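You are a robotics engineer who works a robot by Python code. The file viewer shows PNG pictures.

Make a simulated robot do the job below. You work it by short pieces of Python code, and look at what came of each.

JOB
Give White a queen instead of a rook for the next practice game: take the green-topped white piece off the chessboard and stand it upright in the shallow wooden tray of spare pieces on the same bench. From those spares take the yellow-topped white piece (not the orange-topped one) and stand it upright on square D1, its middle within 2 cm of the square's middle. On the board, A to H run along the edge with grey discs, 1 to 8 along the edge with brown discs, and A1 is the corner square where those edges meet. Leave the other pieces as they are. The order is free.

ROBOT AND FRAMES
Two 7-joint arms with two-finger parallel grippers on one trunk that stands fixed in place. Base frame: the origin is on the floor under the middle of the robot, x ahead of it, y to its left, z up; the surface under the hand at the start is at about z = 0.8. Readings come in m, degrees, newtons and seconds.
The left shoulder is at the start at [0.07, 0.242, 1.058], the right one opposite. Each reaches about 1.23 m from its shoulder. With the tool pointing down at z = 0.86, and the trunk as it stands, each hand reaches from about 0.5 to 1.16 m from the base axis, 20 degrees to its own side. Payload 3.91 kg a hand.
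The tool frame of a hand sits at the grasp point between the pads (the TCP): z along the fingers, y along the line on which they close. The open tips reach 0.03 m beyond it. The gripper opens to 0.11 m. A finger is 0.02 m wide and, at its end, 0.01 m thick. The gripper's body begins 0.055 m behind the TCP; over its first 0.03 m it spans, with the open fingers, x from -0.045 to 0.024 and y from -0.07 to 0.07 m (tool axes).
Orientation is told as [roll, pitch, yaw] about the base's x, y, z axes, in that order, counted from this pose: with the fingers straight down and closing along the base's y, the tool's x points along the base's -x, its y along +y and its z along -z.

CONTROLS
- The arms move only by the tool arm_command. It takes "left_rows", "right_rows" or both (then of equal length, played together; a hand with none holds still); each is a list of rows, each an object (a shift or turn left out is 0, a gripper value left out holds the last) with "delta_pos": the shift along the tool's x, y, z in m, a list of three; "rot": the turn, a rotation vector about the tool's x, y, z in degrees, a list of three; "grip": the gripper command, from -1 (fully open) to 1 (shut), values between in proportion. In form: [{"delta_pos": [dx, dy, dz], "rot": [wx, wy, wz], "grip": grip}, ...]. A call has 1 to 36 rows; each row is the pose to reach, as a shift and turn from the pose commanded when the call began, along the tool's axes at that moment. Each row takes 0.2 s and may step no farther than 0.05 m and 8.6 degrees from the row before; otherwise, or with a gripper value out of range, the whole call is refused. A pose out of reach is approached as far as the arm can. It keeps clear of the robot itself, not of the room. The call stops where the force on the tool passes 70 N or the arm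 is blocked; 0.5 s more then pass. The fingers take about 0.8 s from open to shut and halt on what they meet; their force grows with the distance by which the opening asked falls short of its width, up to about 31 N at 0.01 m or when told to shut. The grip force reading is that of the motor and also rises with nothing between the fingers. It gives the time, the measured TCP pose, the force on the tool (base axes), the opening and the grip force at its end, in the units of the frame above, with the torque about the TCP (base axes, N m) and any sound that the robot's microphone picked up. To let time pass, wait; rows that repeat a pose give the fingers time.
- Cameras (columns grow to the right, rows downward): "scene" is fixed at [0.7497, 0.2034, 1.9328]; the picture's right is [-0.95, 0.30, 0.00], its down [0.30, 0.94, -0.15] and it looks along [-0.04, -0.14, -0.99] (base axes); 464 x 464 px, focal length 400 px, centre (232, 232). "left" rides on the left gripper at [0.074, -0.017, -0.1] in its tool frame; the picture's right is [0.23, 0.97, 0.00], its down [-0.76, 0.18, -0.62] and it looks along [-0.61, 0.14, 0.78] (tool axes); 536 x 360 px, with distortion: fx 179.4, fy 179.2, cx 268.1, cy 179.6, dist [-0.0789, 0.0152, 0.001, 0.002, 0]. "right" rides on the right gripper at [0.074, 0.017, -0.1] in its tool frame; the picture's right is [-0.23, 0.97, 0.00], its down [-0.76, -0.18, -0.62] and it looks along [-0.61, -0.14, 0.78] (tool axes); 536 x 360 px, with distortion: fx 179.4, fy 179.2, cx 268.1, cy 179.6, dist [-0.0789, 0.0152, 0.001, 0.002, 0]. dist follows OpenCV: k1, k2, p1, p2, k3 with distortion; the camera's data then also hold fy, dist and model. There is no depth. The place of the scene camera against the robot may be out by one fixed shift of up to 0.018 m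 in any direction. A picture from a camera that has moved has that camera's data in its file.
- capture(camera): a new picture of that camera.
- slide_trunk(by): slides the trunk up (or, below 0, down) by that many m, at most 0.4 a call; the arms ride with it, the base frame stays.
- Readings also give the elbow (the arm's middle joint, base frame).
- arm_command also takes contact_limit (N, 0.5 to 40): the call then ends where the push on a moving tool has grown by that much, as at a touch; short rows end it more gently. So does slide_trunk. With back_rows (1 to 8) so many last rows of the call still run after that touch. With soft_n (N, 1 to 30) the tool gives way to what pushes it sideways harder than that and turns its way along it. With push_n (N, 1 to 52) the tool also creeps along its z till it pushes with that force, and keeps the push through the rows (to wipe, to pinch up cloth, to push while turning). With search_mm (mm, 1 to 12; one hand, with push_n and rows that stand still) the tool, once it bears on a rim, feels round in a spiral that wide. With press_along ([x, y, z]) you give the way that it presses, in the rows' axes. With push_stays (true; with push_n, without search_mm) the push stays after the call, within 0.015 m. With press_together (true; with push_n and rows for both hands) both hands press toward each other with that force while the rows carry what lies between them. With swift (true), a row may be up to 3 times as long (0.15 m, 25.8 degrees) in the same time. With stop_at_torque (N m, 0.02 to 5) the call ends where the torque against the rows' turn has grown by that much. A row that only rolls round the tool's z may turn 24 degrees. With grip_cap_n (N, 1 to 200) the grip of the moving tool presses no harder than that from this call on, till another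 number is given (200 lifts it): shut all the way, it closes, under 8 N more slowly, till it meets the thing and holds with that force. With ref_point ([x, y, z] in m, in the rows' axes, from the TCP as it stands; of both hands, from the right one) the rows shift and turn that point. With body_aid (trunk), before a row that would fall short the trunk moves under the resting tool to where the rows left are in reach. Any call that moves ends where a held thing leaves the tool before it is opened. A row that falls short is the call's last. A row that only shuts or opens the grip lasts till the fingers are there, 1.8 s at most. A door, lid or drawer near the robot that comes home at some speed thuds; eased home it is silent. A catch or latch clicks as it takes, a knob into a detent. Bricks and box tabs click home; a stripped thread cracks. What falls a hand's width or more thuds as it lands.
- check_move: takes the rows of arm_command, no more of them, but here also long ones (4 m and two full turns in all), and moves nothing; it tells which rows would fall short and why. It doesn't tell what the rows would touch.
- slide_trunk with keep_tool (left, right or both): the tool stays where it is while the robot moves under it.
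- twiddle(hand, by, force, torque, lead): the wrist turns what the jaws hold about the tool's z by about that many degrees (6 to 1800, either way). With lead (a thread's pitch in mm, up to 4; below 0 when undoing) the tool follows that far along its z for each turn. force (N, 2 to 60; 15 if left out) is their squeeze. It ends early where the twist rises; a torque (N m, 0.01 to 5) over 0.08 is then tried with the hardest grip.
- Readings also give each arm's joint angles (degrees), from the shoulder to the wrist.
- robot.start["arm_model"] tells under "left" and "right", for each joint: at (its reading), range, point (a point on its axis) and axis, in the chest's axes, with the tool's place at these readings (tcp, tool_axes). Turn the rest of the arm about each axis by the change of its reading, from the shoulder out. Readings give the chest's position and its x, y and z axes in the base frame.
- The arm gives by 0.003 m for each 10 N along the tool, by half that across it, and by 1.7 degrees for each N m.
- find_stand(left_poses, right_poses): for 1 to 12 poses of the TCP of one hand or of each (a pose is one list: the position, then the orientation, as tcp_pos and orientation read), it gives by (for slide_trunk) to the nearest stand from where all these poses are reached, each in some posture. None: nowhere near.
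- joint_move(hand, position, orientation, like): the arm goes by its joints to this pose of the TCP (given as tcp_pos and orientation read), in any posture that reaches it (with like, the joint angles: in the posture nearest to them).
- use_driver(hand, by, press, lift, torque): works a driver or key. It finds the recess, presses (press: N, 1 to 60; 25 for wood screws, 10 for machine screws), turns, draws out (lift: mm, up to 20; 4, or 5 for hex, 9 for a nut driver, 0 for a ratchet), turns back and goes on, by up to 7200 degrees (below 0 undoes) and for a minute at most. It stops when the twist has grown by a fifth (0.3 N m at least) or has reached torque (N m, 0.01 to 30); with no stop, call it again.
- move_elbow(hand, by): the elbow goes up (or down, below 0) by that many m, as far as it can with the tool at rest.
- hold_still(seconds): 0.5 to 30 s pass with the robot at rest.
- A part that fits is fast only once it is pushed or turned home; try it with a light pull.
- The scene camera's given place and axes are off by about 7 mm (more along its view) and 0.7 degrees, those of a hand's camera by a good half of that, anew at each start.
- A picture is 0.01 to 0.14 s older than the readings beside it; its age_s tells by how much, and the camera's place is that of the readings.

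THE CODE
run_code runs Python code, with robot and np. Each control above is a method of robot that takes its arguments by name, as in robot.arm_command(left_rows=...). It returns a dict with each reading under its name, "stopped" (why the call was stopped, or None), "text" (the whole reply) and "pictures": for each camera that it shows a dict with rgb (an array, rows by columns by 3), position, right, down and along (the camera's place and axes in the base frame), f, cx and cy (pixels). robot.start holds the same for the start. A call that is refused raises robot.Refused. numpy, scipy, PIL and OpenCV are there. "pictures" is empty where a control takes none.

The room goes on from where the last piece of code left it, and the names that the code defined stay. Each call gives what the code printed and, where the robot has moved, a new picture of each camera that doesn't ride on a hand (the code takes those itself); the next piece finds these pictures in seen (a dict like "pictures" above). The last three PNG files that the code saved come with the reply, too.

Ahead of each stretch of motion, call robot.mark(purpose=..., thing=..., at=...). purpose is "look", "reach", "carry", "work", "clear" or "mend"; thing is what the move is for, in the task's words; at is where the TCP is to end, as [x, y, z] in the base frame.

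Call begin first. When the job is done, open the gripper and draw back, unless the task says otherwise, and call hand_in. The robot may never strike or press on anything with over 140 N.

Request:
begin()

```text
The code runs in /workdir/runs/start0.
time_s: 0.0
left_tcp_pos: [0.6461, 0.3607, 1.0694]
left_orientation: [0.0, 0.1, 0.0]
left_force: [0.6, -0.7, 0.1]
left_moment: [-0.05, 0.03, -0.01]
left_grip_width: 0.11
left_grasp_force: 0.0
left_joint angles: [83.5, 62.3, -57.3, 116.2, 99.3, -115.2, 55.0]
left_elbow: [0.3512, 0.7065, 1.0464]
right_tcp_pos: [0.6552, -0.265, 1.0657]
right_orientation: [-0.1, 0.0, 0.0]
right_force: [0.5, -0.1, 0.1]
right_moment: [0.0, 0.01, -0.04]
right_grip_width: 0.1103
right_grasp_force: 0.0
right_joint angles: [84.3, 53.1, -58.6, 116.7, 99.0, -115.2, 64.6]
right_elbow: [0.4198, -0.6554, 1.0404]
trunk travel left (down, up): [-0.503, 0.437]
chest position: [0.0097, 0.0006, 1.0567]
chest axes: [[1.0, -0.0002, -0.0086], [0.0002, 1.0, -0.0006], [0.0086, 0.0006, 1.0]]
at 0 s; pictures: scene
```

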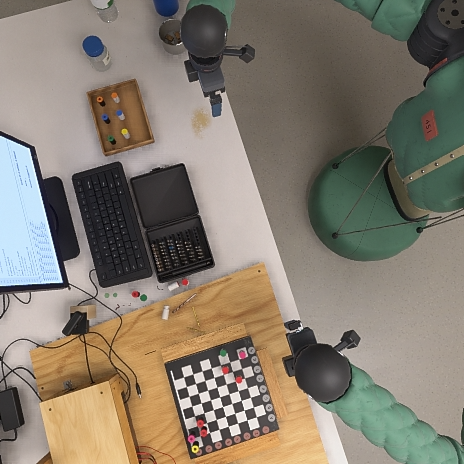

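```python
from PIL import Image
import cv2
print(robot.start.keys())
s=robot.start['pictures']['scene']
print({k:v for k,v in s.items() if k!='rgb'})
print(robot.start['arm_model'])
def crop(p,box,sc,name):
    im=Image.fromarray(np.asarray(p['rgb']).astype('uint8')).crop(box)
    im=im.resize((int(im.width*sc),int(im.height*sc)),Image.BICUBIC); im.save(name)
crop(s,(150,315,300,464),7,'board.png')
crop(s,(70,65,170,165),9,'tray.png')
L0=robot.capture(camera='left')['pictures']['left']
R0=robot.capture(camera='right')['pictures']['right']
print({k:v for k,v in L0.items() if k!='rgb'})
Image.fromarray(np.vstack([L0['rgb'],R0['rgb']])).resize((1072,1440),Image.BICUBIC).save('hands.png')
```

```text
dict_keys(['stopped', 'text', 'time_s', 'left_tcp_pos', 'left_orientation', 'left_force', 'left_moment', 'left_grip_width', 'left_grasp_force', 'left_joint angles', 'left_elbow', 'right_tcp_pos', 'right_orientation', 'right_force', 'right_moment', 'right_grip_width', 'right_grasp_force', 'right_joint angles', 'right_elbow', 'trunk travel left (down, up)', 'chest position', 'chest axes', 'pictures', 'arm_model'])
{'position': array([0.7497, 0.2034, 1.9328]), 'right': array([-0.954 ,  0.2999,  0.    ]), 'down': array([ 0.2966,  0.9434, -0.1486]), 'along': array([-0.0446, -0.1418, -0.9889]), 'f': 400.0, 'cx': 232.0, 'cy': 232.0, 'age_s': 0.054}
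{'left': {'at': [83.46, 62.31, -57.25, 116.16, 99.29, -115.21, 54.98], 'range': [[-66.0, 170.0], [-23.0, 147.0], [-147.0, 147.0], [2.0, 144.0], [-164.0, 164.0], [-115.0, 115.0], [-172.0, 172.0]], 'point': [[0.0609, 0.1553, 0.0014], [0.0609, 0.2419, 0.0014], [0.1359, 0.3856, -0.0065], [0.3405, 0.7062, -0.0077], [0.4507, 0.6109, 0.0674], [0.6246, 0.3592, 0.2146], [0.6255, 0.3593, 0.1596]], 'axis': [[0.0, -1.0, -0.0006], [0.1053, -0.0006, 0.9944], [-0.4622, -0.8855, 0.0484], [0.3877, -0.2509, -0.887], [-0.5122, 0.7414, -0.4336], [-0.8189, -0.5737, -0.0137], [-0.0161, -0.0009, 0.9999]], 'slides': [False, False, False, False, False, False, False], 'tcp': [0.6276, 0.3594, 0.0246], 'tool_axes': [[-0.9999, 0.0002, -0.0161], [0.0001, 1.0, 0.0009], [0.0161, 0.0009, -0.9999]]}, 'right': {'at': [84.28, 53.09, -58.62, 116.69, 99.01, -115.25, 64.58], 'range': [[-66.0, 170.0], [-23.0, 147.0], [-147.0, 147.0], [2.0, 144.0], [-164.0, 164.0], [-115.0, 115.0], [-172.0, 172.0]], 'point': [[0.0609, -0.1565, 0.0012], [0.0609, -0.2431, 0.0011], [0.158, -0.3728, -0.0078], [0.4113, -0.6565, -0.0118], [0.5042, -0.544, 0.0631], [0.6336, -0.2666, 0.21], [0.6345, -0.2666, 0.155]], 'axis': [[0.0, -1.0, -0.0006], [-0.0912, 0.0006, -0.9958], [0.598, -0.7996, -0.0552], [-0.3368, -0.3132, 0.888], [0.3811, 0.817, 0.4327], [0.9031, -0.4291, 0.0148], [0.0164, -0.0001, -0.9999]], 'slides': [False, False, False, False, False, False, False], 'tcp': [0.6367, -0.2666, 0.02], 'tool_axes': [[-0.9999, -0.0002, -0.0164], [-0.0002, 1.0, -0.0001], [0.0164, -0.0001, -0.9999]]}}
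{'position': array([0.5738, 0.3432, 1.1691]), 'right': array([-2.258e-01,  9.742e-01, -7.000e-04]), 'down': array([0.7622, 0.177 , 0.6226]), 'along': array([ 0.6066,  0.14  , -0.7825]), 'f': 179.4, 'cx': 268.1, 'cy': 179.6, 'fy': 179.2, 'dist': array([-0.0789,  0.0152,  0.001 ,  0.002 ,  0.    ]), 'model': 'radial', 'age_s': 0.024}
at 0 s; pictures: board.png, tray.png, hands.png
```

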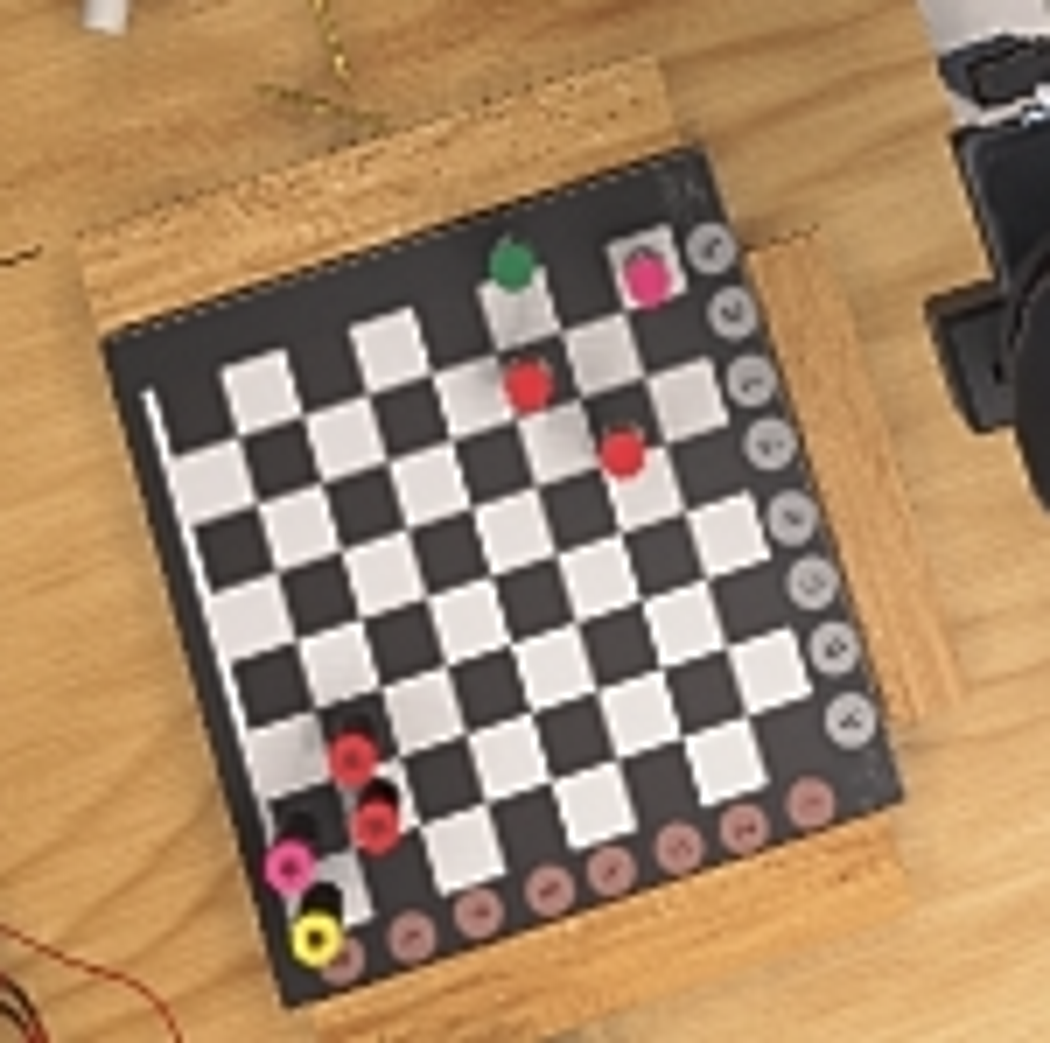

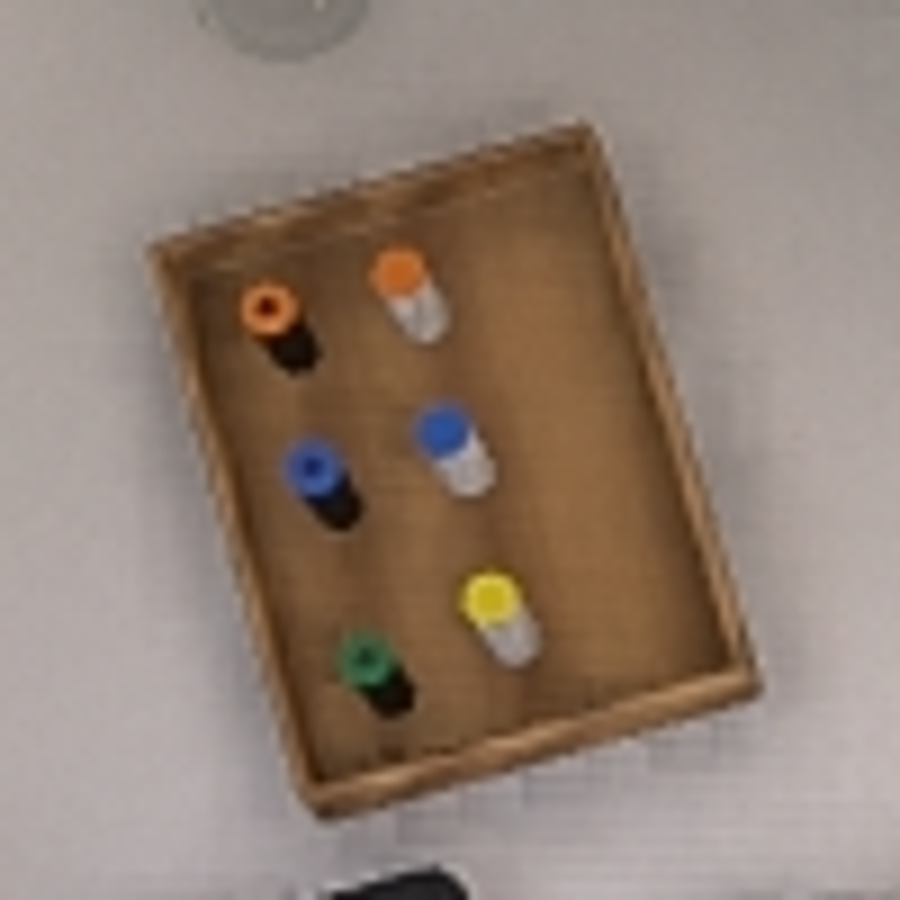

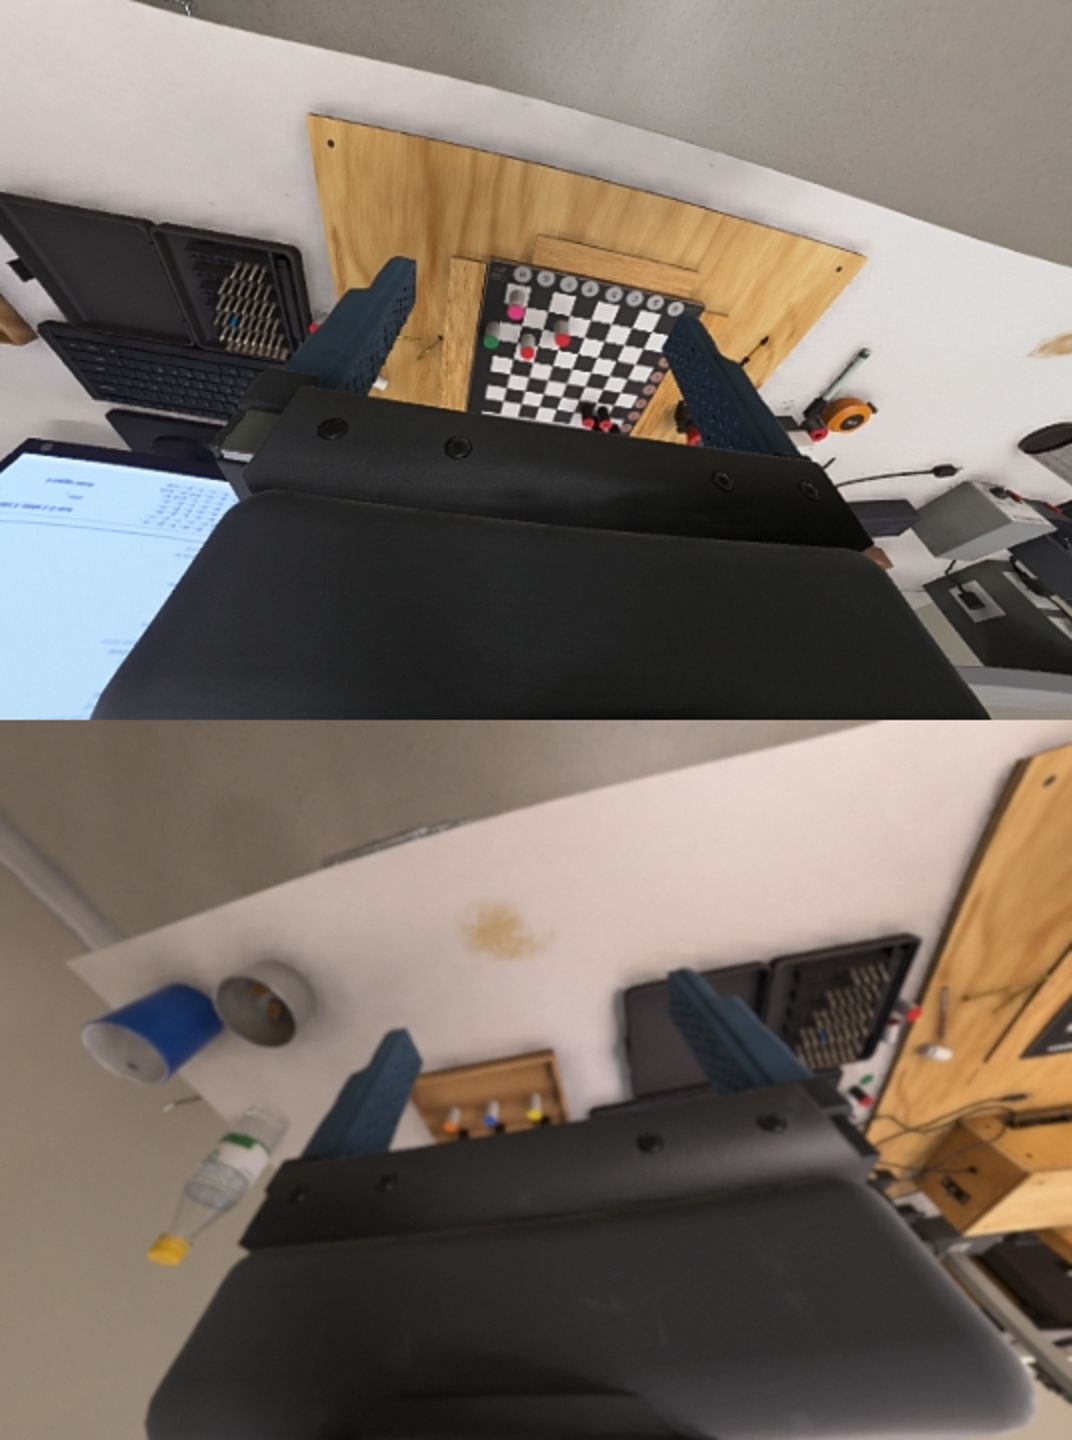

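```python
def ray(p,u,v):
    if 'dist' in p:
        K=np.array([[p['f'],0,p['cx']],[0,p['fy'],p['cy']],[0,0,1.]])
        xy=cv2.undistortPointsIter(np.array([[[u,v]]],float),K,np.array(p['dist'],float),None,None,(3,100,1e-9))[0,0]
    else: xy=np.array([(u-p['cx'])/p['f'],(v-p['cy'])/p['f']])
    d=np.array(p['along'])+xy[0]*np.array(p['right'])+xy[1]*np.array(p['down'])
    return np.array(p['position']),d/np.linalg.norm(d)
def onz(p,u,v,z):
    o,d=ray(p,u,v); return o+d*(z-o[2])/d[2]
def proj(p,X):
    X=np.atleast_2d(X)-p['position']
    z=X@p['along']; x=X@p['right']/z; y=X@p['down']/z
    if 'dist' in p:
        k1,k2,p1,p2,k3=p['dist']; r2=x*x+y*y; g=1+k1*r2+k2*r2**2+k3*r2**3
        x,y=x*g+2*p1*x*y+p2*(r2+2*x*x), y*g+p1*(r2+2*y*y)+2*p2*x*y
    return np.stack([x*p['f']+p['cx'],y*p.get('fy',p['f'])+p['cy']],1)
def tri(*obs):
    A=np.zeros((3,3));b=np.zeros(3);rs=[ray(*o) for o in obs]
    for o,d in rs:
        M=np.eye(3)-np.outer(d,d);A+=M;b+=M@o
    X=np.linalg.solve(A,b)
    return X,[np.linalg.norm(np.cross(X-o,d)) for o,d in rs]
np.set_printoptions(precision=4,suppress=True)
def avg(cam,n=6):
    ps=[robot.capture(camera=cam)['pictures'][cam] for i in range(n)]
    p=dict(ps[-1]); p['rgb']=np.mean([q['rgb'].astype(float) for q in ps],0).round().astype('uint8'); return p
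S0=avg('scene');L0=avg('left');R0=avg('right')
crop(L0,(220,110,360,225),8,'l.png')
crop(R0,(195,150,295,220),10,'r.png')
crop(S0,(0,0,464,464),2.6,'s.png')
```

```text
at 0 s; pictures: l.png, r.png, s.png
```

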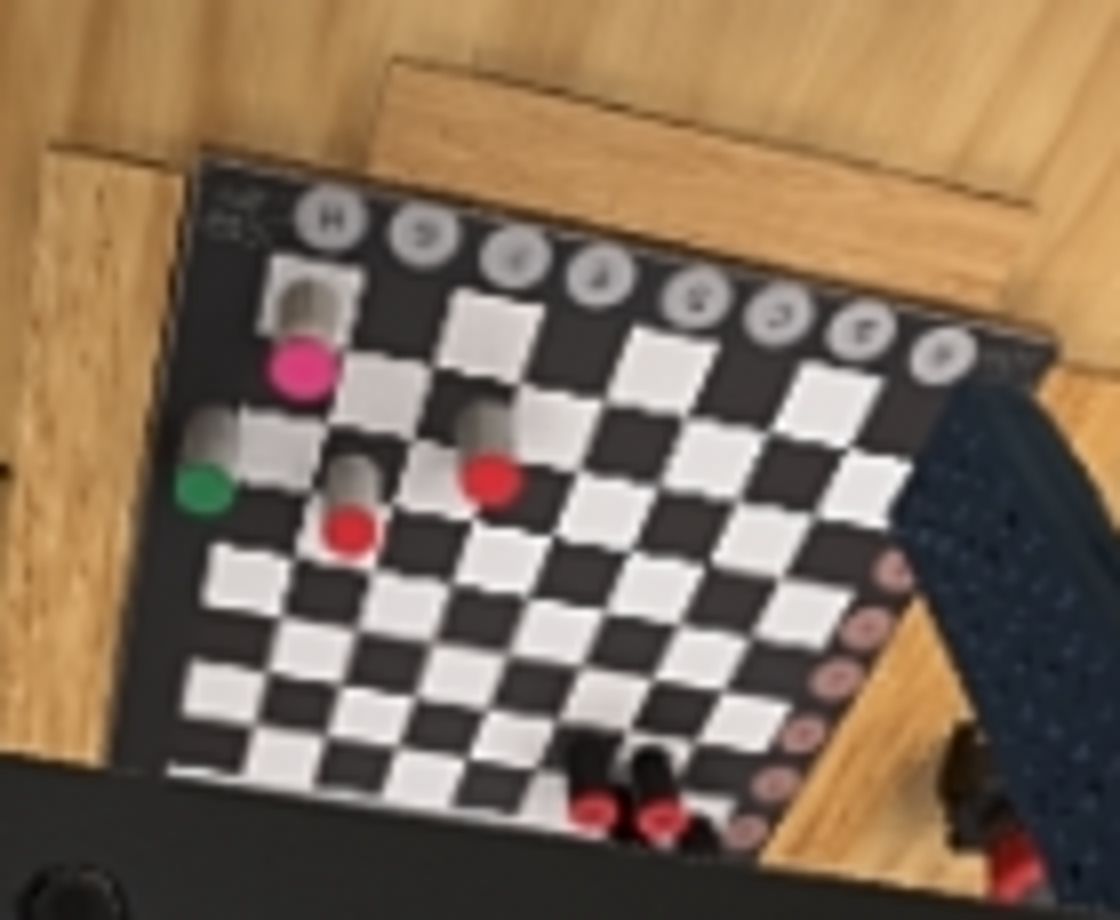

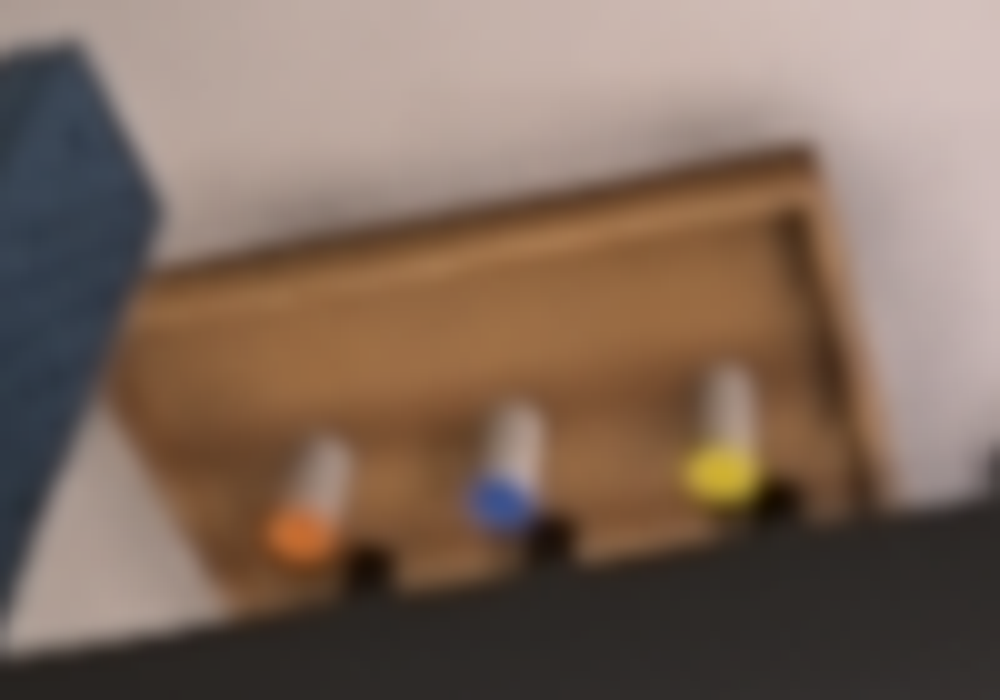

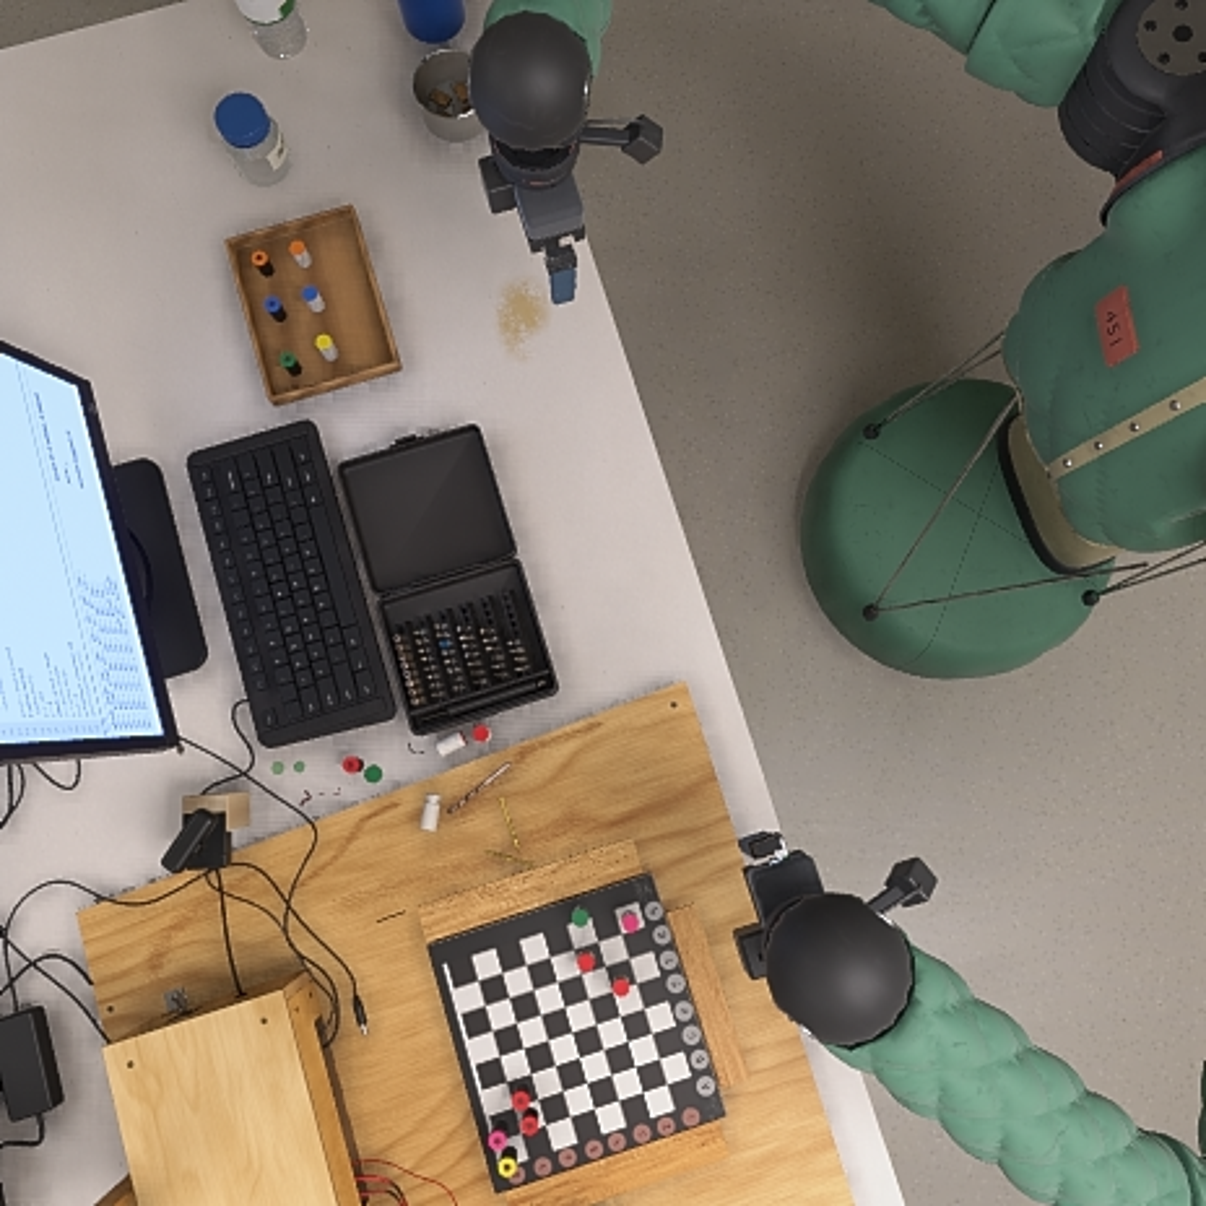

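```python
def cs(x,y): return (150+x/7,315+y/7)
def cl(x,y): return (220+x/8,110+y/8)
def ct(x,y): return (70+x/9,65+y/9)
def cr(x,y): return (195+x/10,150+y/10)
for n,a,b in [('green',(512,265),(204,489)),('pink',(647,283),(302,369)),('redG3',(527,385),(349,531)),('redF2',(622,454),(490,481)),('H',(711,247),(331,217)),('D',(791,517),(697,296)),('A',(850,721),(943,355))]:
    print(n,tri((S0,*cs(*a)),(L0,*cl(*b))))
for n,a,b in [('yellow',(491,598),(721,476)),('blue',(444,430),(500,502)),('orange',(399,272),(300,536)),('traycorner',(760,688),(822,180))]:
    print(n,tri((S0,*ct(*a)),(R0,*cr(*b))))
# grid: (file edge i from A=0..8, rank edge j 0..8)
def grid(p,seed,win=3):
    ij=np.array([s[0] for s in seed],float); 
    P=np.array([onz(p,*s[1],0.83)[:2] for s in seed])
    H,_=cv2.findHomography(ij,P)
    G=np.array([(i,j) for i in range(1,8) for j in range(1,8)],float)
    W=cv2.perspectiveTransform(G[None],H)[0]
    uv=proj(p,np.c_[W,np.full(len(W),0.83)])
    g=cv2.cvtColor(p['rgb'],cv2.COLOR_RGB2GRAY)
    c=cv2.cornerSubPix(g,(uv-0.5).astype('float32').reshape(-1,1,2),(win,win),(-1,-1),(3,50,1e-3)).reshape(-1,2)+0.5
    return G,uv,c
G,uvs,c_s=grid(S0,[((1,1),cs(750,718)),((1,5),cs(484,803)),((7,6),cs(298,414)),((5,1),cs(667,445))])
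G,uvl,c_l=grid(L0,[((1,1),cl(857,451)),((2,5),cl(645,729)),((7,5),cl(280,615)),((5,1),cl(520,385))])
pts=[]
for g,a,a0,b,b0 in zip(G,c_s,uvs,c_l,uvl):
    X,e=tri((S0,*a),(L0,*b))
    print(g,(a-a0).round(1),(b-b0).round(1),X,round(e[0],4))
```

```text
green (array([0.8197, 0.3475, 0.8361]), [np.float64(0.0008080923595915563), np.float64(0.0008080923595914995)])
pink (array([0.7728, 0.3679, 0.8388]), [np.float64(0.00162755360886369), np.float64(0.0016275536088637072)])
redG3 (array([0.8277, 0.3916, 0.8326]), [np.float64(0.0007166288767575116), np.float64(0.000716628876757586)])
redF2 (array([0.801 , 0.4269, 0.832 ]), [np.float64(0.00015171475300035432), np.float64(0.00015171475300045626)])
H (array([0.7456, 0.3686, 0.8009]), [np.float64(0.0012567664081183788), np.float64(0.0012567664081184742)])
D (array([0.7473, 0.4762, 0.7968]), [np.float64(0.00010179485497430009), np.float64(0.00010179485497414338)])
A (array([0.7485, 0.5545, 0.7976]), [np.float64(0.000929369250930897), np.float64(0.0009293692509309999)])
yellow (array([ 0.909 , -0.3306,  0.8215]), [np.float64(0.0025340544081003517), np.float64(0.0025340544081004566)])
blue (array([ 0.9095, -0.3935,  0.8164]), [np.float64(0.002557030989340807), np.float64(0.002557030989341043)])
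orange (array([ 0.9098, -0.4524,  0.8158]), [np.float64(0.0018830885905713852), np.float64(0.0018830885905712655)])
traycorner (array([ 0.8361, -0.2865,  0.7983]), [np.float64(0.001299472736348737), np.float64(0.0012994727363486555)])
[1. 1.] [-0.3 -0.3] [-1.1 -0.2] [0.7855 0.54   0.7999] 0.0004
[1. 2.] [-0.2 -0.2] [-1.4 -1.4] [0.8117 0.5397 0.8012] 0.0005
[1. 3.] [-0.1 -0.1] [-0.  0.] [0.8361 0.5368 0.8174] 0.0025
[1. 4.] [0. 0.] [0. 0.] [0.861  0.5338 0.828 ] 0.0026
[1. 5.] [0.2 0.1] [0. 0.] [0.8848 0.53   0.8405] 0.0025
[1. 6.] [-0.3  0.2] [ 0. -0.] [0.9101 0.5264 0.8519] 0.0028
[1. 7.] [0.1 0.4] [-0.7  0.4] [0.932  0.5206 0.8682] 0.0013
[2. 1.] [-0.3 -0.2] [ 0.4 -0. ] [0.7855 0.5137 0.7994] 0.0001
[2. 2.] [-0.2 -0.1] [ 0.3 -0.6] [0.8119 0.5133 0.8013] 0.0002
[2. 3.] [-0. -0.] [ 0.3 -2. ] [0.838  0.5131 0.802 ] 0.0001
[2. 4.] [0.2 0. ] [-2.6  3. ] [0.8612 0.5008 0.8361] 0.0029
[2. 5.] [0.4 0.1] [-1.6  1.2] [0.8859 0.5009 0.8386] 0.0022
[2. 6.] [-0.9  2.2] [1. 1.] [0.915  0.5052 0.843 ] 0.0002
[2. 7.] [0.2 0.3] [-0. -0.] [0.9344 0.4972 0.8564] 0.0007
[3. 1.] [-0.2 -0.2] [1.1 0.2] [0.7854 0.4871 0.8003] 0.0003
[3. 2.] [-0.2 -0. ] [ 1.2 -0.1] [0.8119 0.487  0.8016] 0.0001
[3. 3.] [-0. -0.] [ 1.3 -1.1] [0.8381 0.4868 0.8021] 0.0001
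[3. 4.] [0.2 0.1] [ 1.7 -2.6] [0.864  0.4868 0.8025] 0.0002
[3. 5.] [0.5 0.2] [-0.5  2.2] [0.8859 0.4761 0.8364] 0.0024
[3. 6.] [0.6 0.2] [ 0.6 -0.9] [0.9119 0.4773 0.8325] 0.0021
[3. 7.] [0.8 0.3] [ 0.5 -2.4] [0.9363 0.4748 0.8384] 0.0031
[4. 1.] [-0.3 -0.1] [1.  0.2] [0.7856 0.4609 0.8006] 0.0004
[4. 2.] [-0.2  0. ] [1.1 0.2] [0.812  0.4607 0.8016] 0.0004
[4. 3.] [0.1 0. ] [ 1.5 -0.5] [0.8377 0.4604 0.8022] 0.0005
[4. 4.] [0.3 0.1] [ 1.9 -1.6] [0.8638 0.4602 0.8029] 0.0006
[4. 5.] [0.5 0.1] [0. 0.] [0.8877 0.4536 0.8204] 0.0032
[4. 6.] [0.6 0.2] [1.  1.5] [0.9114 0.4515 0.8351] 0.0019
[4. 7.] [0.7 0.3] [2.1 0. ] [0.9363 0.4512 0.8386] 0.0015
[5. 1.] [-0.6 -0.1] [0.  0.1] [0.7862 0.4343 0.8008] 0.0005
[5. 2.] [-0.2  0.2] [-0. -0.] [0.8122 0.4342 0.8002] 0.0014
[5. 3.] [ 0.2 -0. ] [ 1.2 -0.1] [0.8375 0.4344 0.8019] 0.0003
[5. 4.] [0.5 0. ] [ 1.5 -0.7] [0.8632 0.4336 0.804 ] 0.0008
[5. 5.] [0.5 0.1] [ 2.4 -1.8] [0.8897 0.4337 0.8039] 0.0007
[5. 6.] [0.5 0.3] [-0. -0.] [0.9134 0.4265 0.8227] 0.0041
[5. 7.] [0.8 0.3] [1.7 2. ] [0.936  0.4253 0.8393] 0.0019
[6. 1.] [-0.3  0.1] [-1.8 -0.6] [0.7855 0.4078 0.8012] 0.0012
[6. 2.] [-0.  0.] [-1.2  0.2] [0.8114 0.4076 0.8023] 0.001
[6. 3.] [0.2 0.1] [-0.5  0.6] [0.8372 0.4073 0.8042] 0.0011
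[6. 4.] [0.3 0.2] [ 0.2 -0.2] [0.8639 0.4072 0.8025] 0.0015
[6. 5.] [0.5 0.2] [ 1.6 -0.6] [0.8897 0.4075 0.8045] 0.0008
[6. 6.] [0.6 0.2] [ 2.8 -1.8] [0.9158 0.4074 0.8049] 0.0007
[6. 7.] [0.9 0.3] [0. 0.] [0.9379 0.3997 0.8254] 0.0046
[7. 1.] [ 0.1 -0. ] [ 0. -0.] [0.7846 0.3862 0.8028] 0.0038
[7. 2.] [0.2 0.1] [ 0. -0.] [0.8114 0.3857 0.7987] 0.0025
[7. 3.] [0.2 0.2] [-2.3  0.8] [0.8373 0.3811 0.8044] 0.0011
[7. 4.] [0.2 0.3] [-1.3  0.8] [0.8639 0.381  0.8042] 0.0012
[7. 5.] [0.6 0.2] [0.1 0.3] [0.8892 0.3811 0.8054] 0.0009
[7. 6.] [0.9 0.2] [ 1.5 -0.7] [0.915  0.3811 0.8054] 0.0009
[7. 7.] [0.9 0.3] [ 2.9 -1.8] [0.9414 0.3812 0.8059] 0.0007
at 0 s; pictures: none, as the robot has not moved
```

```python
from scipy.spatial.transform import Rotation as Rot, Slerp
RT0=np.diag([-1.,1,-1])
def Rm(o): return Rot.from_euler('xyz',o,degrees=True).as_matrix()@RT0
def gv(w): return float(np.clip(1-2*w/0.11,-1,1))
def mkrows(p0,o0,poses):
    R=Rm(o0); rows=[]
    for q in poses:
        r={'delta_pos':(R.T@(np.array(q[0])-p0)).tolist(),'rot':Rot.from_matrix(R.T@Rm(q[1])).as_rotvec(degrees=True).tolist()}
        if len(q)>2 and q[2] is not None: r['grip']=float(q[2])
        rows.append(r)
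    return rows
p0=np.array(robot.start['left_tcp_pos']);o0=robot.start['left_orientation']
for n,uv in [('c1',(760,688)),('c2',(592,122)),('c3',(148,245)),('c4',(312,812))]: print(n,onz(S0,*ct(*uv),0.798))
for n,uv in [('gb',(365,657)),('bb',(313,467)),('ob',(268,307)),('y',(491,598)),('b',(444,430)),('o',(399,272))]: print(n,onz(S0,*ct(*uv),0.82))
print('stain',tri((S0,520/2.6,313/2.6),(R0,497/2,(930-720)/2)))
print('ply screw',tri((S0,674/2.6,705/2.6),(R0,1049/2,(780-720)/2),(L0,331/2,143/2)))
print('strip corner',tri((S0,*cs(657,52)),(L0,*cl(50,153))), tri((S0,*cs(820,230)),(L0,*cl(395,65))))
print('board corner',tri((S0,*cs(703,148)),(L0,*cl(203,157))))
for yaw in (-60,-45,0):
    path=[([0.82,0.3475,0.92],[0,0,-60]),([0.82,0.3475,0.84],[0,0,-60]),([0.82,0.3475,0.95],[0,0,-60]),([0.84,0.0,0.95],[0,0,yaw]),([0.86,-0.2,0.95],[0,0,yaw]),([0.865,-0.36,0.90],[0,0,yaw]),([0.865,-0.36,0.82],[0,0,yaw]),([0.909,-0.33,0.88],[0,0,yaw]),([0.909,-0.33,0.82],[0,0,yaw]),([0.7725,0.474,0.95],[0,0,yaw]),([0.7725,0.474,0.84],[0,0,yaw])]
    print(robot.check_move(left_rows=mkrows(p0,o0,path))['text'])
```

```text
c1 [ 0.8367 -0.2878  0.798 ]
c2 [ 0.8363 -0.4978  0.798 ]
c3 [ 0.9906 -0.4998  0.798 ]
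c4 [ 0.9886 -0.2909  0.798 ]
gb [ 0.9542 -0.3268  0.82  ]
bb [ 0.9537 -0.3949  0.82  ]
ob [ 0.9537 -0.4532  0.82  ]
y [ 0.91  -0.334  0.82 ]
b [ 0.9096 -0.3944  0.82  ]
o [ 0.9094 -0.4521  0.82  ]
stain (array([ 0.6835, -0.3199,  0.7677]), [np.float64(0.005287314345642795), np.float64(0.0052873143456429105)])
ply screw (array([0.6546, 0.1686, 0.7992]), [np.float64(0.004536750688037069), np.float64(0.0033679526509243227), np.float64(0.002384895258483107)])
strip corner (array([0.7427, 0.2909, 0.8042]), [np.float64(0.001357277684903078), np.float64(0.0013572776849030885)]) (array([0.7025, 0.3766, 0.7928]), [np.float64(0.0011747274315993548), np.float64(0.0011747274315994122)])
board corner (array([0.7367, 0.3315, 0.8   ]), [np.float64(0.0016667572171204636), np.float64(0.0016667572171205414)])
every row is in reach
every row is in reach
every row is in reach
at 0 s; pictures: scene
```

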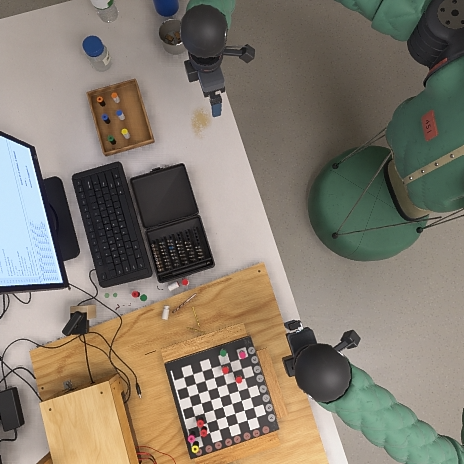

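```python
last=dict(robot.start)
def state(h): return np.array(last[h+'_tcp_pos']),np.array(last[h+'_orientation'],float)
def profile(n,a=0.3):
    t=np.linspace(0,1,2001); v=np.clip(np.minimum(t,1-t)/a,0,1); v=np.sin(v*np.pi/2)
    s=np.cumsum(v); s=(s-s[0])/(s[-1]-s[0]); return np.interp(np.arange(1,n+1)/n,t,s)
def smooth(pts,r=0.04):
    pts=[np.array(p,float) for p in pts]; out=[pts[0]]
    for i in range(1,len(pts)-1):
        a,b,c=pts[i-1:i+2]; la=np.linalg.norm(a-b); lc=np.linalg.norm(c-b)
        A=b+(a-b)/la*min(r,la/2); C=b+(c-b)/lc*min(r*1.5,lc/2)
        for t in np.linspace(0,1,20): out.append((1-t)**2*A+2*t*(1-t)*b+t*t*C)
    out.append(pts[-1]); return np.array(out)
def plan(h,wps,o1,n,grip=None,turn=(0,1),r=0.04,a=0.3):
    p0,o0=state(h); P=smooth([p0]+list(wps),r)
    d=np.r_[0,np.cumsum(np.linalg.norm(np.diff(P,axis=0),axis=1))]
    sl=Slerp([0,1],Rot.from_euler('xyz',[o0,o1],degrees=True)); poses=[]
    for s_ in profile(n,a):
        p=np.array([np.interp(s_*d[-1],d,P[:,k]) for k in range(3)])
        u=np.clip((s_-turn[0])/(turn[1]-turn[0]),0,1)
        poses.append((p,sl(u).as_euler('xyz',degrees=True),grip))
    return mkrows(p0,o0,poses)
def go(**k):
    global last
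    r=robot.arm_command(**k); last=r; print(r['text']); return r
tgt=[0.82,0.3475,0.90]
robot.mark(purpose='reach',thing='green-topped white piece',at=tgt)
go(left_rows=plan('left',[tgt],[0,0,-60],11,grip=gv(0.04)))
L1=avg('left'); st1=dict(last)
crop(L1,(0,0,536,360),2.4,'l.png')
```

```text
time_s: 3.5
left_tcp_pos: [0.8186, 0.3463, 0.9031]
left_orientation: [-0.1, 0.0, -59.7]
left_force: [0.0, -0.2, -0.4]
left_moment: [0.03, -0.01, -0.01]
left_grip_width: 0.04
left_grasp_force: 0.1
left_joint angles: [83.9, 53.4, -76.7, 96.7, 87.1, -98.4, -17.1]
left_elbow: [0.4199, 0.6555, 1.0292]
right_tcp_pos: [0.6551, -0.2654, 1.0654]
right_orientation: [-0.1, 0.1, 0.0]
right_force: [0.3, 0.3, 0.1]
right_moment: [0.02, -0.01, -0.01]
right_grip_width: 0.1103
right_grasp_force: 0.0
right_joint angles: [84.2, 53.1, -58.4, 116.8, 99.1, -115.5, 64.7]
right_elbow: [0.4209, -0.6544, 1.0412]
left joints allow a turn about the tool's z of: [150.0, -190.0]
trunk travel left (down, up): [-0.503, 0.437]
chest position: [0.0102, 0.0001, 1.0562]
chest axes: [[1.0, 0.0, -0.0094], [0.0, 1.0, -0.0003], [0.0094, 0.0003, 1.0]]
at 3 s; pictures: scene, l.png
```

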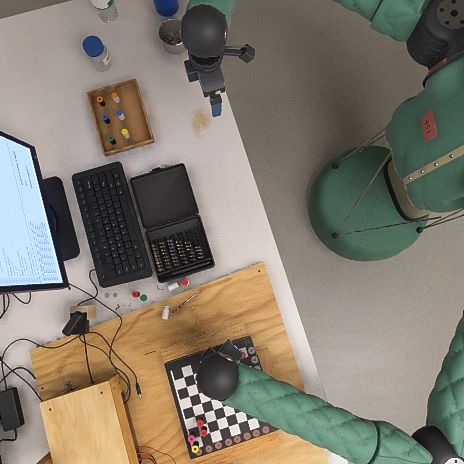

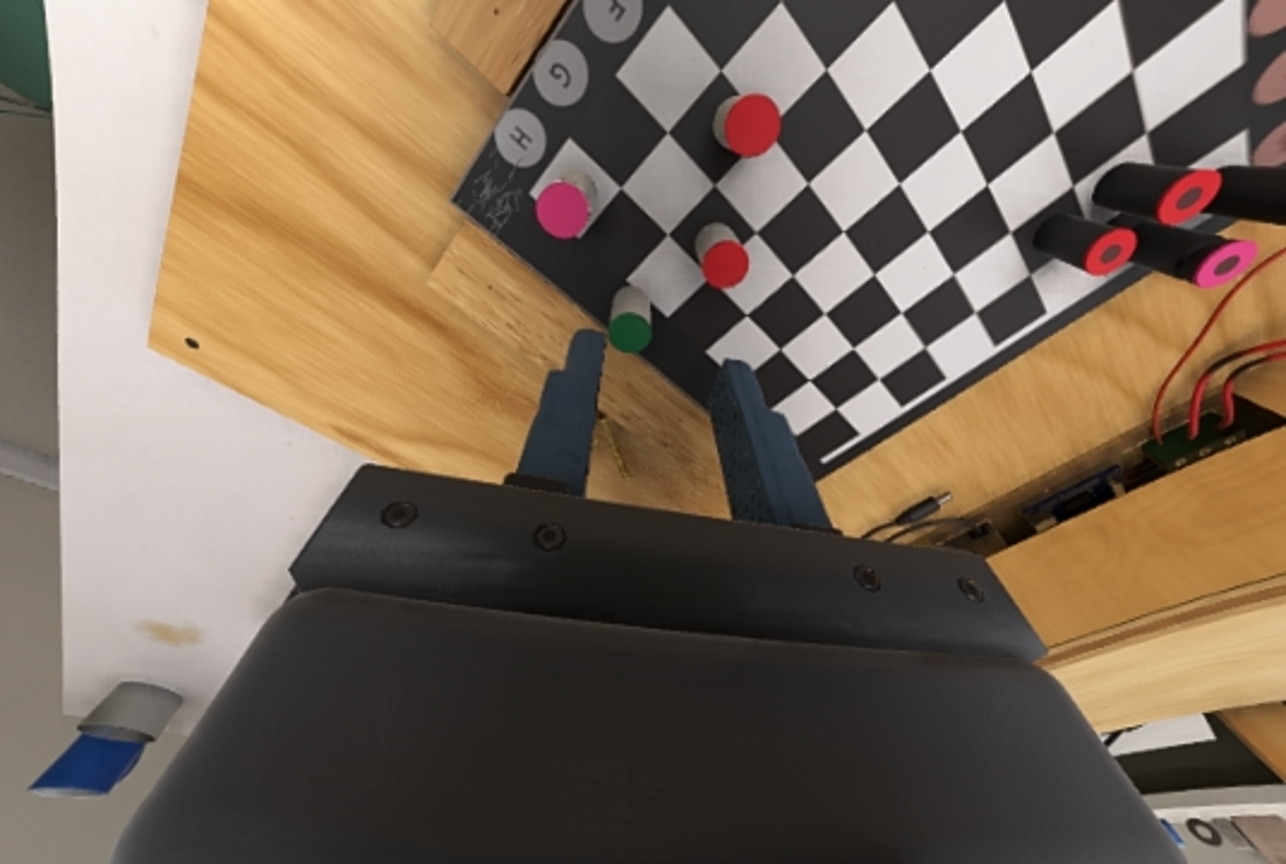

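```python
from scipy.optimize import least_squares
def bw(b,G):
    G=np.atleast_2d(G).astype(float); c,s_=np.cos(b[3]),np.sin(b[3])
    x=(G[:,1]-4)*b[4]; y=-(G[:,0]-4)*b[4]
    return np.c_[b[0]+c*x-s_*y,b[1]+s_*x+c*y,np.full(len(G),b[2])]
def corners(p,b,shift=(0,0),win=3,thr=45):
    g=cv2.cvtColor(p['rgb'],cv2.COLOR_RGB2GRAY); h,w=g.shape; out=[]
    for ij in G:
        uv0=proj(p,bw(b,ij))[0]; uv=uv0+shift
        if not(8<uv[0]<w-8 and 8<uv[1]<h-8): continue
        c=cv2.cornerSubPix(g,(uv-0.5).astype('float32').reshape(-1,1,2),(win,win),(-1,-1),(3,50,1e-3)).reshape(2)+0.5
        if np.linalg.norm(c-uv)<1e-3: continue
        q=proj(p,bw(b,ij+np.array([[.25,.25],[-.25,-.25],[.25,-.25],[-.25,.25]])))-uv0+c
        v=[p['rgb'][int(np.clip(y,0,h-1)),int(np.clip(x,0,w-1))].astype(float) for x,y in q]
        if int(ij.sum())%2==0: v=v[2:]+v[:2]
        if min(v[0].min(),v[1].min())-max(v[2].max(),v[3].max())>thr and np.abs(v[0]-v[1]).max()<40: out.append((ij,c))
    return out
b0=np.array([0.864,0.4603,0.8025,0,0.0262])
print(proj(L1,bw(b0,[[5,4],[6,4]]))*2.4)
cS=corners(S0,b0,win=3);cL0=corners(L0,b0,win=2);cL1=corners(L1,b0,win=5)
print(len(cS),len(cL0),len(cL1))
for ij,c in cL1: print(ij,c*2.4,c-proj(L1,bw(b0,ij))[0])
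crop(L1,(205,60,345,230),7,'l.png')
```

```text
[[852.6393 229.2318]
 [804.0563 270.6568]]
41 40 27
[1. 5.] [1133.0912   71.0114] [ 3.2675 -3.1793]
[1. 6.] [1147.2902  132.817 ] [ 3.4621 -1.6166]
[2. 4.] [1031.5677   71.7869] [ 0.7262 -3.0108]
[2. 5.] [1054.1417  132.7015] [ 1.1439 -1.5138]
[3. 3.] [930.6778  70.4472] [-1.8718 -2.9801]
[3. 4.] [961.5225 131.6275] [-1.0443 -1.2795]
[3. 5.] [987.9507 185.0842] [-0.405  -0.1579]
[3. 6.] [1010.9902  232.7809] [0.2343 0.8564]
[3. 7.] [1030.1757  274.9322] [0.4588 1.5652]
[4. 2.] [826.9477  69.8932] [-4.8691 -2.7311]
[4. 3.] [866.0993 130.5641] [-3.5062 -1.1173]
[4. 4.] [900.0585 184.292 ] [-2.3565  0.0714]
[4. 5.] [928.6873 232.1501] [-1.7353  1.0198]
[4. 6.] [954.4467 274.3698] [-0.8606  1.5882]
[4. 7.] [976.1016 312.759 ] [-0.4655  2.3086]
[5. 3.] [808.7693 184.0739] [-4.6083  0.1968]
[5. 4.] [844.2214 232.095 ] [-3.5075  1.193 ]
[5. 5.] [874.9156 274.8429] [-2.7282  1.894 ]
[5. 6.] [902.1396 313.0167] [-1.9571  2.4054]
[5. 7.] [925.8291 347.7595] [-1.4228  3.0206]
[6. 4.] [793.5325 275.8493] [-4.3849  2.1635]
[6. 5.] [825.4265 314.2126] [-3.633  2.722]
[6. 6.] [854.1799 348.5197] [-2.7883  3.0885]
[6. 7.] [879.1976 379.469 ] [-2.2803  3.4003]
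[7. 5.] [780.6981 349.7656] [-4.135   3.2147]
[7. 6.] [810.1277 380.8418] [-3.4342  3.5515]
[7. 7.] [836.799  408.8592] [-2.6948  3.7911]
at 3 s; pictures: l.png
```

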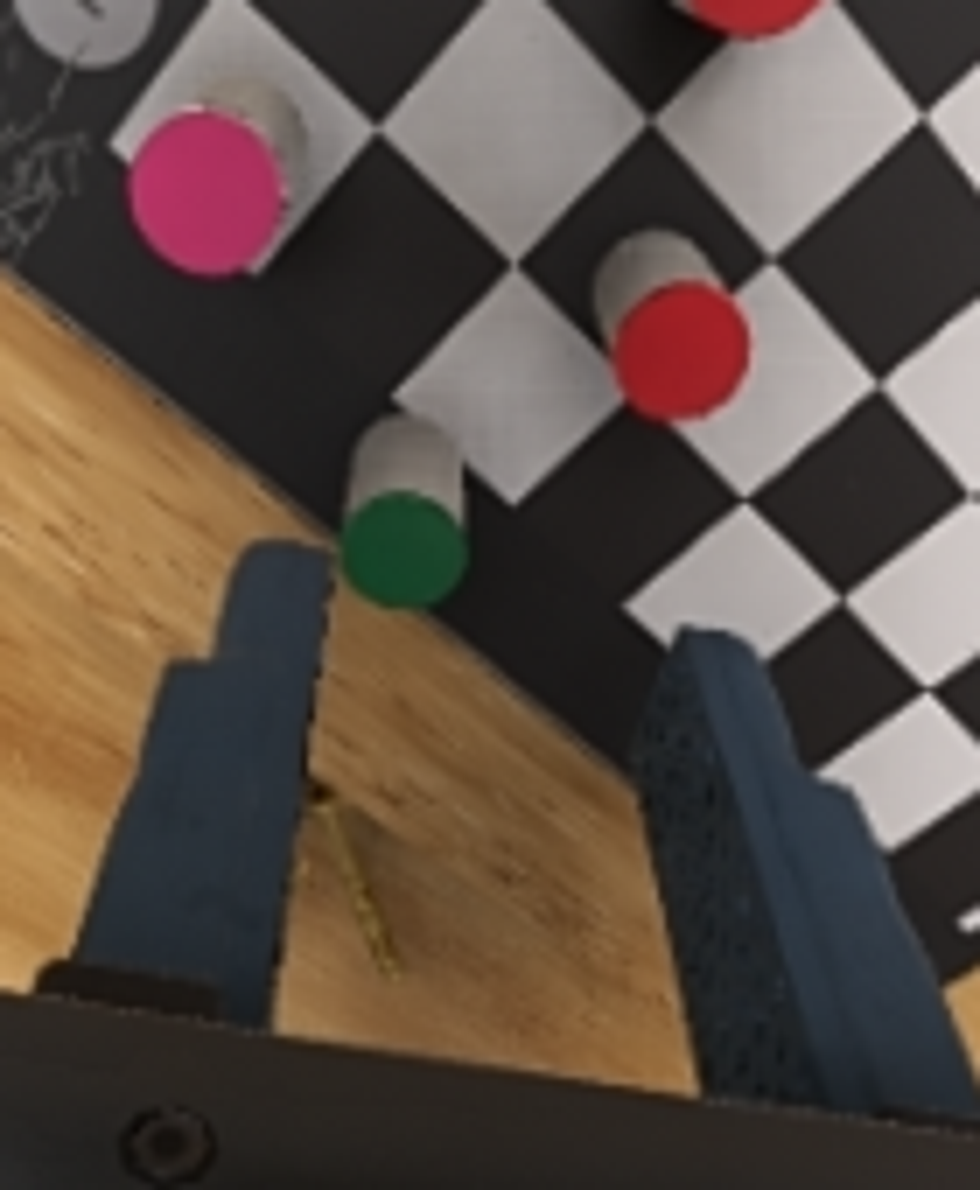

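```python
def corr(p,e):
    q=dict(p); A=np.c_[p['right'],p['down'],p['along']]
    q['position']=p['position']+A@e[:3]; B=A@Rot.from_rotvec(e[3:6]).as_matrix()
    q['right'],q['down'],q['along']=B.T; return q
def c1(x,y): return (205+x/7,60+y/7)
views=[('S',S0,cS),('L',L0,cL0),('L',L1,cL1)]
tops={'green':[(0,cs(512,265)),(1,cl(204,489)),(2,c1(404,549))],'pink':[(0,cs(647,283)),(1,cl(302,369)),(2,c1(207,193))],'redG3':[(0,cs(527,385)),(1,cl(349,531)),(2,c1(681,350))],'redF2':[(0,cs(622,454)),(1,cl(490,481)),(2,(752/2.4,125/2.4))]}
def ba(views,tops):
    names=list(tops); nv=len(views)
    X0=[tri(*[(views[i][1],*uv) for i,uv in tops[n]])[0] for n in names]
    def unpack(x): return x[:5],{'S':x[5:11],'L':x[11:17],'R':x[17:23]},x[23:23+6*nv].reshape(-1,6),x[23+6*nv:].reshape(-1,3)
    def f(x):
        b,E,J,X=unpack(x); r=[]; cams=[corr(p,E[k]+J[i]) for i,(k,p,c) in enumerate(views)]
        for cam,(k,p,c) in zip(cams,views):
            if c: r.append(((proj(cam,bw(b,[a for a,_ in c]))-np.array([u for _,u in c]))/0.25).ravel())
        for n,Xn in zip(names,X):
            for i,uv in tops[n]: r.append((proj(cams[i],Xn)[0]-uv)/0.4)
        r+= [E['S'][:3]/0.012,E['S'][3:]/0.012,E['L'][:3]/0.003,E['L'][3:]/0.006,E['R'][:3]/0.003,E['R'][3:]/0.006,J[:,:3].ravel()/0.0005,J[:,3:].ravel()/0.0015]
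        return np.concatenate(r)
    sol=least_squares(f,np.r_[b0,np.zeros(18+6*nv),np.ravel(X0)],loss='soft_l1',f_scale=2,x_scale=0.001)
    sd=np.sqrt(np.diag(np.linalg.inv(sol.jac.T@sol.jac)))
    b,E,J,X=unpack(sol.x); sb,sE,sJ,sX=unpack(sd)
    print('rms',np.sqrt(np.mean(sol.fun**2)),'board',b,sb); print(E,sE['L'])
    for n,a,s_ in zip(names,X,sX): print(n,a,s_)
    print('D1',bw(b,[3.5,0.5]))
    return b,E,dict(zip(names,X))
b,E,T=ba(views,tops)
p,o=state('left');R=Rm(o);C=corr(L1,E['L'])
for cam in (L1,C):
    print('tips',(proj(cam,np.array([p+R@np.array([x,y,0.03]) for x in (0.007,0.01) for y in (-0.02,0.02)]))-[205,60])*7)
print('cap dia',np.linalg.norm(onz(C,*c1(342,549),T['green'][2])-onz(C,*c1(467,549),T['green'][2])))
print('base',onz(C,*c1(350,475),b[2]),onz(C,*c1(463,475),b[2]),onz(C,*c1(407,413),b[2]))
```

```text
rms 0.3421933617236021 board [0.8525 0.4528 0.8198 0.0008 0.0254] [0.0018 0.0019 0.0034 0.0054 0.0002]
{'S': array([-0.0003,  0.0028,  0.0082,  0.0052,  0.0063, -0.003 ]), 'L': array([-0.0026, -0.0003, -0.0009, -0.0019,  0.0012,  0.0039]), 'R': array([ 0.,  0.,  0., -0.,  0.,  0.])} [0.0016 0.0022 0.0025 0.0021 0.0036 0.0045]
green [0.8107 0.3444 0.8486] [0.0015 0.0014 0.0036]
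pink [0.7641 0.3636 0.8542] [0.0013 0.0014 0.0036]
redG3 [0.8181 0.3871 0.8466] [0.0017 0.0016 0.0038]
redF2 [0.7909 0.4207 0.8488] [0.0016 0.0017 0.004 ]
D1 [[0.7634 0.4654 0.8198]]
tips [[281.7172 582.2958]
 [615.1797 650.2476]
 [285.729  559.0055]
 [622.9897 628.6089]]
tips [[302.9237 584.6107]
 [633.8897 650.9926]
 [307.1113 561.4775]
 [641.816  629.5048]]
cap dia 0.01679417209180336
base [0.8052 0.3373 0.8198] [0.8179 0.3491 0.8198] [0.8051 0.3504 0.8198]
at 3 s; pictures: none, as the robot has not moved
```

```python
def cc(p,x,y,w=40,sc=12):
    a=np.asarray(p['rgb']).astype(float); a=(255*(a/255)**0.6).astype('uint8')
    return np.array(Image.fromarray(a).crop((x,y,x+w,y+w)).resize((w*sc,w*sc),Image.BICUBIC))
Image.fromarray(np.vstack([np.hstack([cc(L0,172,120),cc(L0,325,150)]),np.hstack([cc(L1,220,130),cc(L1,290,140)])])).save('tips.png')
```

```text
at 3 s; pictures: tips.png
```

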